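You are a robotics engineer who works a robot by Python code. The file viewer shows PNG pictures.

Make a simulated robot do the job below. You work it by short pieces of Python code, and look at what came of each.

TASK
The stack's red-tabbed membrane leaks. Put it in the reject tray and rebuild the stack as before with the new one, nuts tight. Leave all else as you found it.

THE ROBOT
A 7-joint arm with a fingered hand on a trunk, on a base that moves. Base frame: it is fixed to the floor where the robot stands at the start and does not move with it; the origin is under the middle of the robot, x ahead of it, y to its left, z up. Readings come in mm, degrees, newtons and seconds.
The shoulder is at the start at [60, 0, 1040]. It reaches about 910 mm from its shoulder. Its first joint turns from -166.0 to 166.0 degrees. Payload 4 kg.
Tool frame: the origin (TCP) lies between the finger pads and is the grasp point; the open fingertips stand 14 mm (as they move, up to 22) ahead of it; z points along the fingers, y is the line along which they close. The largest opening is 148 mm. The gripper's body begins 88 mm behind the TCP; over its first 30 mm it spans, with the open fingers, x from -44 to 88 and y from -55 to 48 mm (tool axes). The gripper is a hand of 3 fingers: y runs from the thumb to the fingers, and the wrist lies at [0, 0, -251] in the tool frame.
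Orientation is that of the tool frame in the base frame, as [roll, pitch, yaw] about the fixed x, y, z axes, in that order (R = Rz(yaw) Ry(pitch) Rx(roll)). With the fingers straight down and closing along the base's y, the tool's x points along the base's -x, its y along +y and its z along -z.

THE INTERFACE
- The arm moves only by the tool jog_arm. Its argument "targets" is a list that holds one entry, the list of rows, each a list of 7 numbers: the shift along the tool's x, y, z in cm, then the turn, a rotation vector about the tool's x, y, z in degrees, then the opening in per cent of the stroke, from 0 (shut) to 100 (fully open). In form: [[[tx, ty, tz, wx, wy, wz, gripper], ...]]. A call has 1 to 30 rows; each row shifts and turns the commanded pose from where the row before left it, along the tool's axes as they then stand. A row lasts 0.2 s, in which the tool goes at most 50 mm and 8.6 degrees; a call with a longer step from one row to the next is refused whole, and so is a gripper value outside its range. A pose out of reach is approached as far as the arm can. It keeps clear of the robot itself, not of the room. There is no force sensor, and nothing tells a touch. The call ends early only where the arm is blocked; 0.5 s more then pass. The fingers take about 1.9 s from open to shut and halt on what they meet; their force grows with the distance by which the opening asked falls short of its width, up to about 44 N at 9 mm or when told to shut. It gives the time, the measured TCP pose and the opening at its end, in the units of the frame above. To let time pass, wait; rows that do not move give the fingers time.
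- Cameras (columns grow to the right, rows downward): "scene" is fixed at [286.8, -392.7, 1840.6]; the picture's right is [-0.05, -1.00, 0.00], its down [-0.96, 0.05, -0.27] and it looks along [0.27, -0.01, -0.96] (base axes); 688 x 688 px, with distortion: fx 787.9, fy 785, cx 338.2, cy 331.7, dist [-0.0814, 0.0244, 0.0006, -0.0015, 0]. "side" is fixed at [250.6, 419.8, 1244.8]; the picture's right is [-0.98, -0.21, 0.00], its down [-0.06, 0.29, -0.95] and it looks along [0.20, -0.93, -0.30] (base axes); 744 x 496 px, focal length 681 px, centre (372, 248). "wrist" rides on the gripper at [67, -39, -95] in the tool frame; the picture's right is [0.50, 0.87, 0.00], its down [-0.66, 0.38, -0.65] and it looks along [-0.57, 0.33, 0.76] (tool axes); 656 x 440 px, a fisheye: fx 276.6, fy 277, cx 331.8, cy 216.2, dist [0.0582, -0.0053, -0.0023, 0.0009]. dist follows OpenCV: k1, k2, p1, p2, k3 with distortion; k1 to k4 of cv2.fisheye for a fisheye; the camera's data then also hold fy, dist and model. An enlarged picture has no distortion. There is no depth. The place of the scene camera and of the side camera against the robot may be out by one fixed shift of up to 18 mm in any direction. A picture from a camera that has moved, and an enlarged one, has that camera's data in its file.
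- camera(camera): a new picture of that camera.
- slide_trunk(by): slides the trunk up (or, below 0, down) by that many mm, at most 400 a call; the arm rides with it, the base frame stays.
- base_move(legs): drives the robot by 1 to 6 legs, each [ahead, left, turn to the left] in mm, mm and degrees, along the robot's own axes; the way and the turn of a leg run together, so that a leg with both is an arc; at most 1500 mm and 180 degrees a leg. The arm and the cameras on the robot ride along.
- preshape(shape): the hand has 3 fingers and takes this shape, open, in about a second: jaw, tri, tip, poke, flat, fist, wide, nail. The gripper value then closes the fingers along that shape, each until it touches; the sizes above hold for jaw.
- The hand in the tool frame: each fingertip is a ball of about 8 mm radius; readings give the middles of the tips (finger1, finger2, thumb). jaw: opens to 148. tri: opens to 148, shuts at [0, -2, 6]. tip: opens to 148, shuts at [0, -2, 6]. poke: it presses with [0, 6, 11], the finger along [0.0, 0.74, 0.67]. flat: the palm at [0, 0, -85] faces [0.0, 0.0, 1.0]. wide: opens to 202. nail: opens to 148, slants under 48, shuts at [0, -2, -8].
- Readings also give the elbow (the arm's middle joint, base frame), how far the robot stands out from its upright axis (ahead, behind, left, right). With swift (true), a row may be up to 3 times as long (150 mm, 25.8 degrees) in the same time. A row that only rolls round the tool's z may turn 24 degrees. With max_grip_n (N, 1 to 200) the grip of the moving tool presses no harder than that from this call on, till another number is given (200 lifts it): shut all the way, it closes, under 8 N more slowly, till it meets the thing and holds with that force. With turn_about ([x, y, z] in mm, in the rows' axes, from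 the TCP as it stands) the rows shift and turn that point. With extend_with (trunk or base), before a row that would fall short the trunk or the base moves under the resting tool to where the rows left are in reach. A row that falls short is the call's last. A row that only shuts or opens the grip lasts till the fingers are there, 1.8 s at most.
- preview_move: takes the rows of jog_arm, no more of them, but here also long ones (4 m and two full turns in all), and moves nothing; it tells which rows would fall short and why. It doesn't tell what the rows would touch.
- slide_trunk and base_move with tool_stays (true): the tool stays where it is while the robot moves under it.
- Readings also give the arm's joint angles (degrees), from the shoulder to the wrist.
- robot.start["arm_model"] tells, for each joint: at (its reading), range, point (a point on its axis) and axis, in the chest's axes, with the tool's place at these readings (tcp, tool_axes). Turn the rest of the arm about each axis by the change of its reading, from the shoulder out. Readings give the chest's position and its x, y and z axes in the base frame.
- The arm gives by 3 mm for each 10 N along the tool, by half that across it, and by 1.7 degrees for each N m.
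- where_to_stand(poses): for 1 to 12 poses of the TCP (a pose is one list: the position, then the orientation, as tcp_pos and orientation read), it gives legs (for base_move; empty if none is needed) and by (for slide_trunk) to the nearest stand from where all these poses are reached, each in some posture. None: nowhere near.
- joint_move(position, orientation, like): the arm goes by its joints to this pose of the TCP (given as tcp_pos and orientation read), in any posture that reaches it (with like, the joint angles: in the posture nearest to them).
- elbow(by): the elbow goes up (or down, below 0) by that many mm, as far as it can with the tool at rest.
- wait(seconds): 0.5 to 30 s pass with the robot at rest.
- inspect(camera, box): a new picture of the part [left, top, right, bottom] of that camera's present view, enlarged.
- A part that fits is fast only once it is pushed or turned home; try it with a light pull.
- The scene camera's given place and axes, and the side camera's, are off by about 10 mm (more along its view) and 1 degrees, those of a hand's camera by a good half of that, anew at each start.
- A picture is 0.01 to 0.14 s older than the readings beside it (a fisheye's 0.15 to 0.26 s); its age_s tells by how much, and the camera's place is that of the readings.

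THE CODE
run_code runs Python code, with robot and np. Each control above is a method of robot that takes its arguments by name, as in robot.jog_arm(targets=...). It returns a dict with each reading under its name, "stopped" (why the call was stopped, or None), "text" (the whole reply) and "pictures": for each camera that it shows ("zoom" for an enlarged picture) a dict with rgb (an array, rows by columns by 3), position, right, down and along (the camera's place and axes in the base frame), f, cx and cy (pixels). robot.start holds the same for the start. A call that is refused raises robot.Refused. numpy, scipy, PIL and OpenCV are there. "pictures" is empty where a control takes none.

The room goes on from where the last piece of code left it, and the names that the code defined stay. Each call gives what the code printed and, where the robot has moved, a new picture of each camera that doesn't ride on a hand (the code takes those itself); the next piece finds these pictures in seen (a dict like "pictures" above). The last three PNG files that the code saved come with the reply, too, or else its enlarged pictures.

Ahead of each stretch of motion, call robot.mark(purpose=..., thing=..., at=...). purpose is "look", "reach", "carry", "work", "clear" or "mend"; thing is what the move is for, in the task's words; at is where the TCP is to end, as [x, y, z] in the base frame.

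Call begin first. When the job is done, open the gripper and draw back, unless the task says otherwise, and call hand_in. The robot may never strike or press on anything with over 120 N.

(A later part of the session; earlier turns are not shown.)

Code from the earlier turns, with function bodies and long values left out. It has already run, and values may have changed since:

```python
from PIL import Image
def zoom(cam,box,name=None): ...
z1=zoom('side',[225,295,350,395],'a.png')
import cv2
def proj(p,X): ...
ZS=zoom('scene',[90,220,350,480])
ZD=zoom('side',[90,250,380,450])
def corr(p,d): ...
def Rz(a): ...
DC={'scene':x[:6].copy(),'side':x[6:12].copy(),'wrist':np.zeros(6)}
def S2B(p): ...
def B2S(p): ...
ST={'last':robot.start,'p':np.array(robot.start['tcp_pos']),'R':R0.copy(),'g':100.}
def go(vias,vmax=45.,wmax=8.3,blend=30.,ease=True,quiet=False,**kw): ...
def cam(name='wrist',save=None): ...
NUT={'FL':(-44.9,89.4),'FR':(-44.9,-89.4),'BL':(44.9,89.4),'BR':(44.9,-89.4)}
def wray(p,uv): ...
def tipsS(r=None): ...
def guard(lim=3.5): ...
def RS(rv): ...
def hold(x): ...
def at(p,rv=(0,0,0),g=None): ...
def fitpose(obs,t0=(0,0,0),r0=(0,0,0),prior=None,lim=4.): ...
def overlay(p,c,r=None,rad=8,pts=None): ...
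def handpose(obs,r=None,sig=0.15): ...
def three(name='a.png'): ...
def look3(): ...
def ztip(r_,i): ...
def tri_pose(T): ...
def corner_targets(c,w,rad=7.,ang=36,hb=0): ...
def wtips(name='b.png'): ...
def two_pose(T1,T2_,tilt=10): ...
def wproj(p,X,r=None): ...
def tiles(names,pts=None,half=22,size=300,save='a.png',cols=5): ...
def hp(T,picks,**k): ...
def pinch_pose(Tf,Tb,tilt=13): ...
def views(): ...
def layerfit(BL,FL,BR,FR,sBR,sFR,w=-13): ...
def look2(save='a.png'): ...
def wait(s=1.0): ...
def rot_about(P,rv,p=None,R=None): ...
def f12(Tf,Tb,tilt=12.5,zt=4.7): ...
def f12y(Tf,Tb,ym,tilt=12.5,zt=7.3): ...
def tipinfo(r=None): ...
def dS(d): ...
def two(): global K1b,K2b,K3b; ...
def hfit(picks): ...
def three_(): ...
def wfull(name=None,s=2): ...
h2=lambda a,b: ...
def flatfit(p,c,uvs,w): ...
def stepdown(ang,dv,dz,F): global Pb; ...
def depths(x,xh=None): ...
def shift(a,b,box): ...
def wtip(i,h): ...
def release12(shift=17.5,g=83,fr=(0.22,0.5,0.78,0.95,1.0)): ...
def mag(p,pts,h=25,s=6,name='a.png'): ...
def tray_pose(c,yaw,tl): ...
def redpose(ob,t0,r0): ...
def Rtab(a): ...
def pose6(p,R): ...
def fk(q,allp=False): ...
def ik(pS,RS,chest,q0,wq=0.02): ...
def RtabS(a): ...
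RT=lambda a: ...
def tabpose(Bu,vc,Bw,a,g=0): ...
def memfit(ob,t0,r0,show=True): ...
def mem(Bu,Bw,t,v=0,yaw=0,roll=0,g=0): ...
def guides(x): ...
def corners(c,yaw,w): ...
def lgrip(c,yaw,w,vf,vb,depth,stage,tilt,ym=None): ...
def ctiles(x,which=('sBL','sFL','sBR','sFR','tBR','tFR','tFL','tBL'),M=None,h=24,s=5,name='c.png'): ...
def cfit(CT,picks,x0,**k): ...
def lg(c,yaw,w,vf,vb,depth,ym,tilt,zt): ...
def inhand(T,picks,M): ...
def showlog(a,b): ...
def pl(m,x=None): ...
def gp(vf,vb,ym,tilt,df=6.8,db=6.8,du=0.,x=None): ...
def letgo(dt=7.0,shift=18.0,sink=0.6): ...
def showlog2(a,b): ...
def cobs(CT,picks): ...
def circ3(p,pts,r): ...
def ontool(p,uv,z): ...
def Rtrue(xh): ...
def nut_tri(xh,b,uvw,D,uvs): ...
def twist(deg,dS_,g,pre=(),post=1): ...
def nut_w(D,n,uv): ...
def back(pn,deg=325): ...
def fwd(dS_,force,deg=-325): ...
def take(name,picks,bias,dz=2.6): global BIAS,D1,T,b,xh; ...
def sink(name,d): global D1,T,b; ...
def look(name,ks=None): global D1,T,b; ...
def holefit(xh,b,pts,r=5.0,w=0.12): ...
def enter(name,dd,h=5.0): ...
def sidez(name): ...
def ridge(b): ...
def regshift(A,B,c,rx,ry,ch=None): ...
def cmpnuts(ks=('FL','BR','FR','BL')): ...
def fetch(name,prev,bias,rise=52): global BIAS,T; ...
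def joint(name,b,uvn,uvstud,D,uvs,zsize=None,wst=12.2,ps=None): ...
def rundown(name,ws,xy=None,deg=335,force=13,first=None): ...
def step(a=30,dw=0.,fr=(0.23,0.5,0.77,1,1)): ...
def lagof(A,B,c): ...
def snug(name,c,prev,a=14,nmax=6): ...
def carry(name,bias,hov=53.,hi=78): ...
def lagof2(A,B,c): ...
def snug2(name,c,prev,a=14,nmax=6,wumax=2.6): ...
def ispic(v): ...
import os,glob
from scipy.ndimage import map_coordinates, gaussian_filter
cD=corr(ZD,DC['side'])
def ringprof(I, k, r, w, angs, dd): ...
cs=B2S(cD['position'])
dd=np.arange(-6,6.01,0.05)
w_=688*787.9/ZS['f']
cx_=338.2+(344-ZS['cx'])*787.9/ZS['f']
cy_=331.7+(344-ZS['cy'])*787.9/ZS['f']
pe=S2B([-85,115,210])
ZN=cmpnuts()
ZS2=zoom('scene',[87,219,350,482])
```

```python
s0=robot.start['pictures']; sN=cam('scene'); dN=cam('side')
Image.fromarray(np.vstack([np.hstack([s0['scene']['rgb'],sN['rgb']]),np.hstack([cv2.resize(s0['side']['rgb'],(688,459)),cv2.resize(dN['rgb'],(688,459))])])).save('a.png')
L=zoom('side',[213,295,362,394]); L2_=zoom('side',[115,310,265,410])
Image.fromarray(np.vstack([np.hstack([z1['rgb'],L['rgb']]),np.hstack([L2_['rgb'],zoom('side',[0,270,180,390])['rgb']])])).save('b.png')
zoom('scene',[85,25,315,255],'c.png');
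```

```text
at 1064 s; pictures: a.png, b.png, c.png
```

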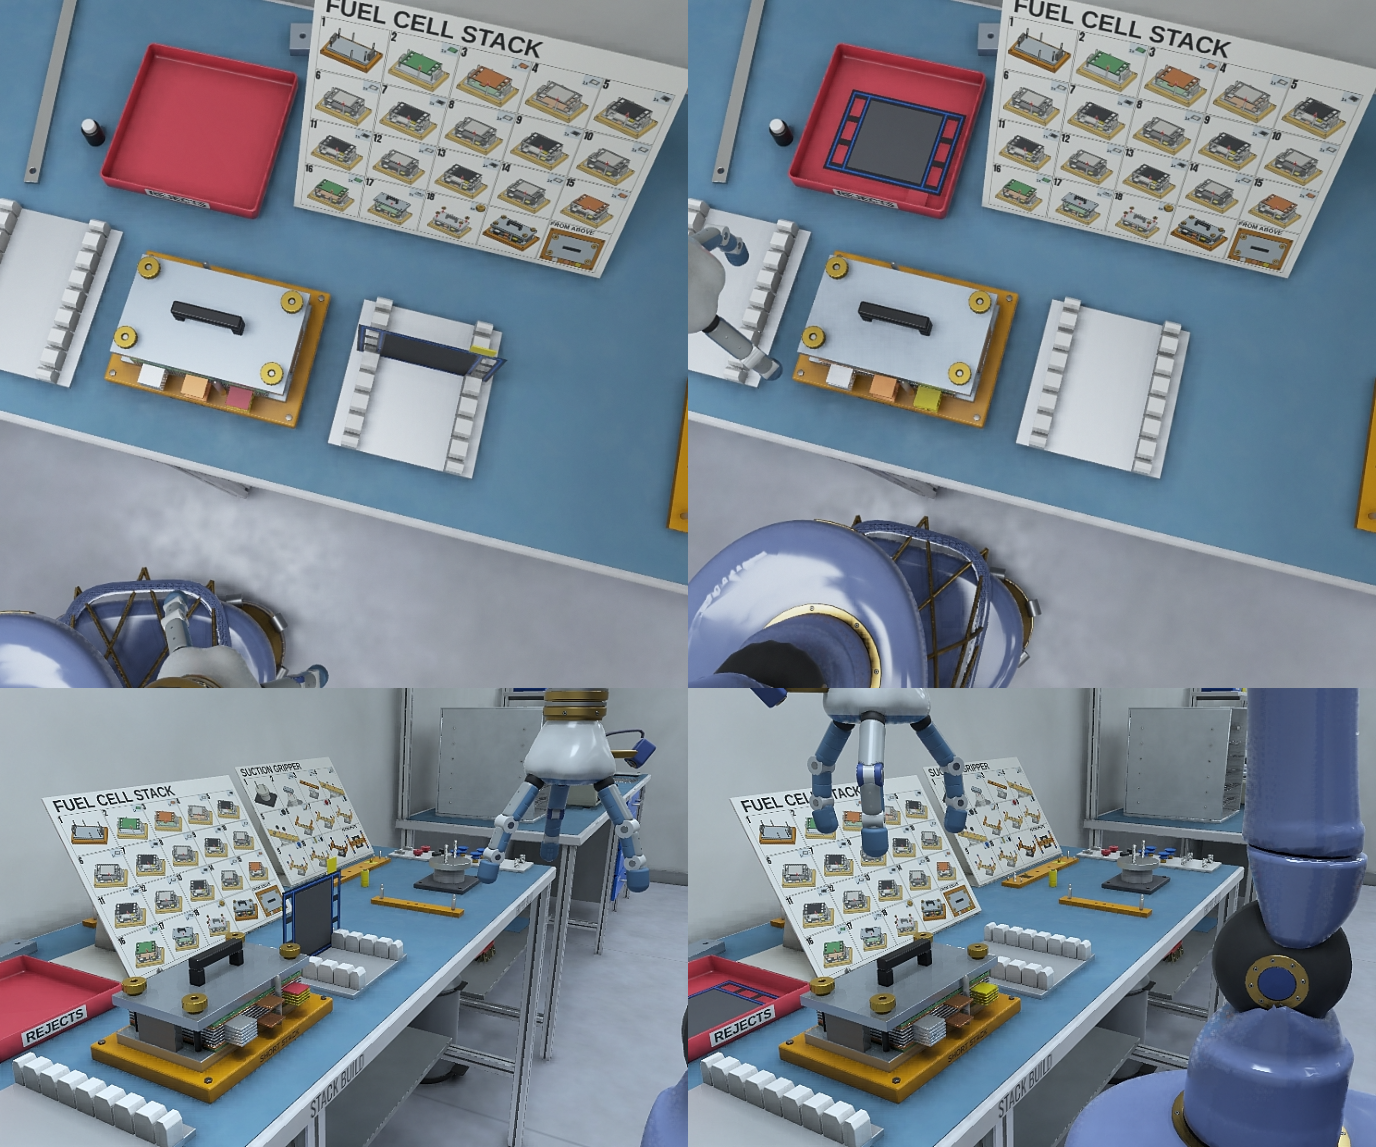

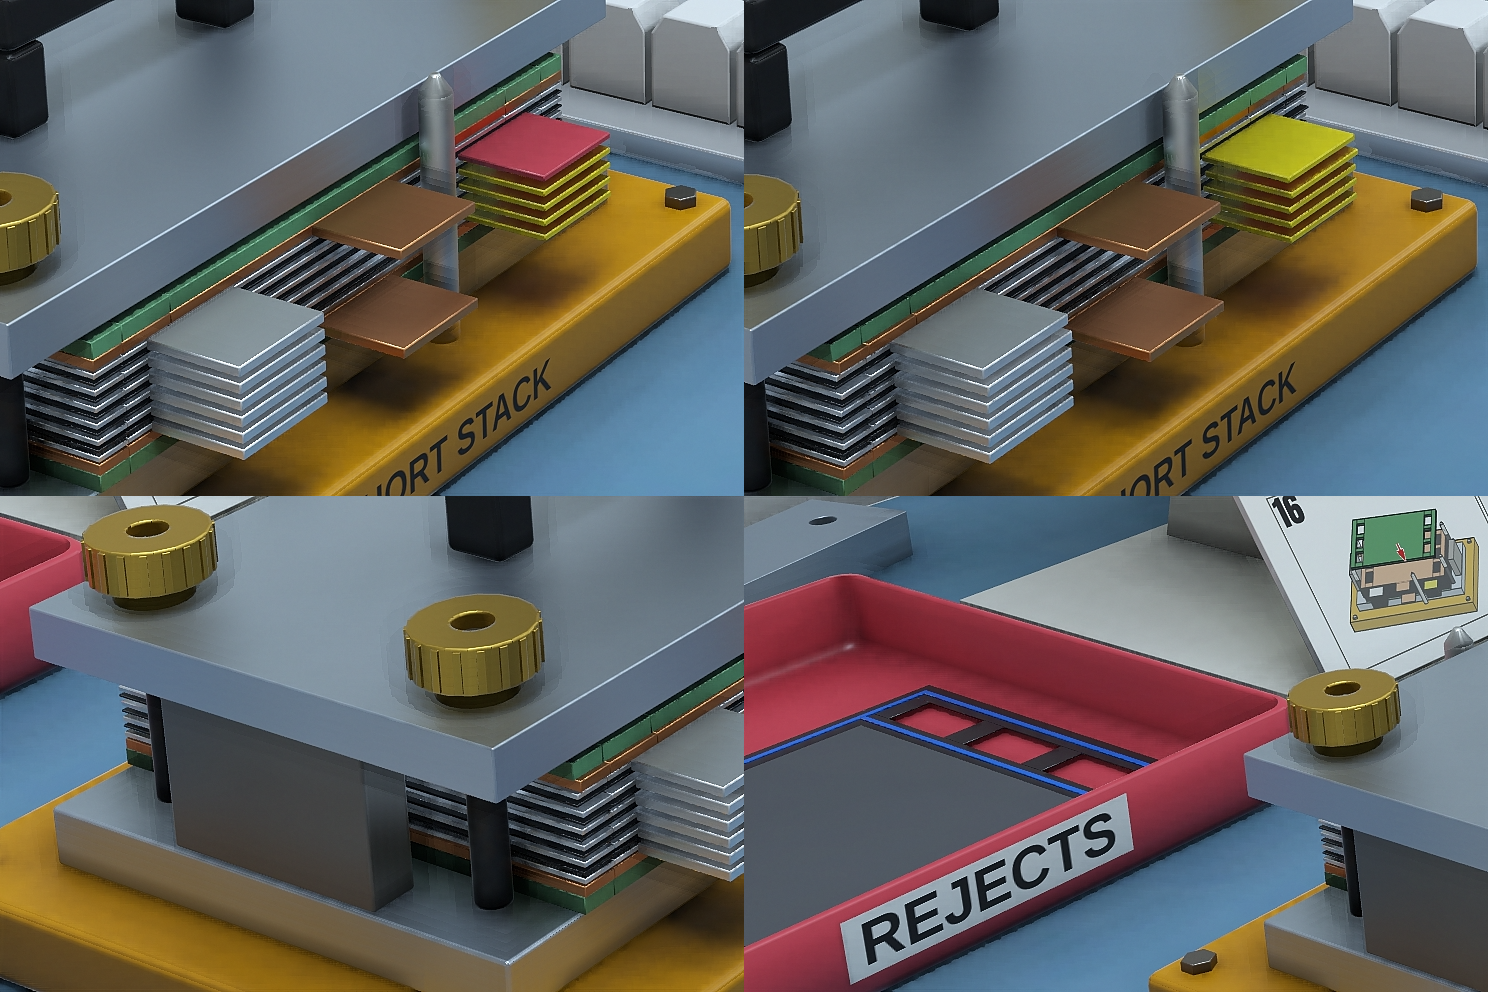

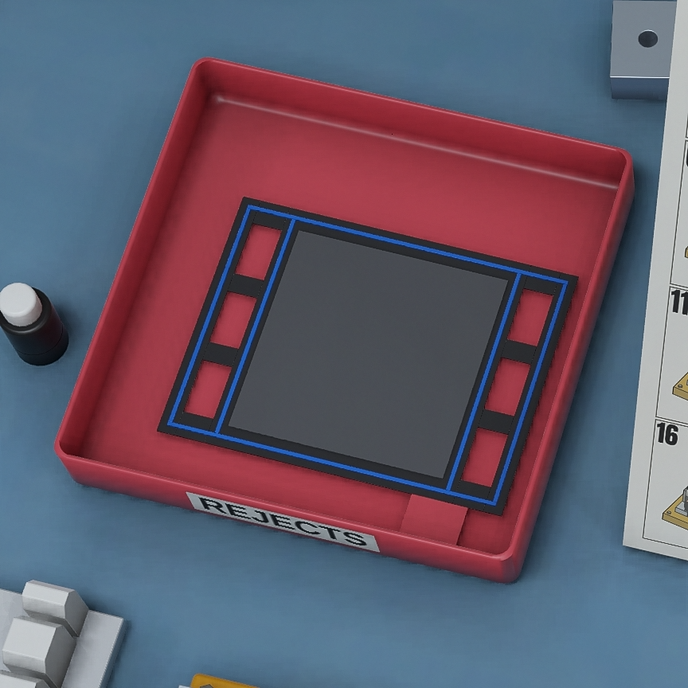

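Request:
hand_in()

```text
Handed in.
```

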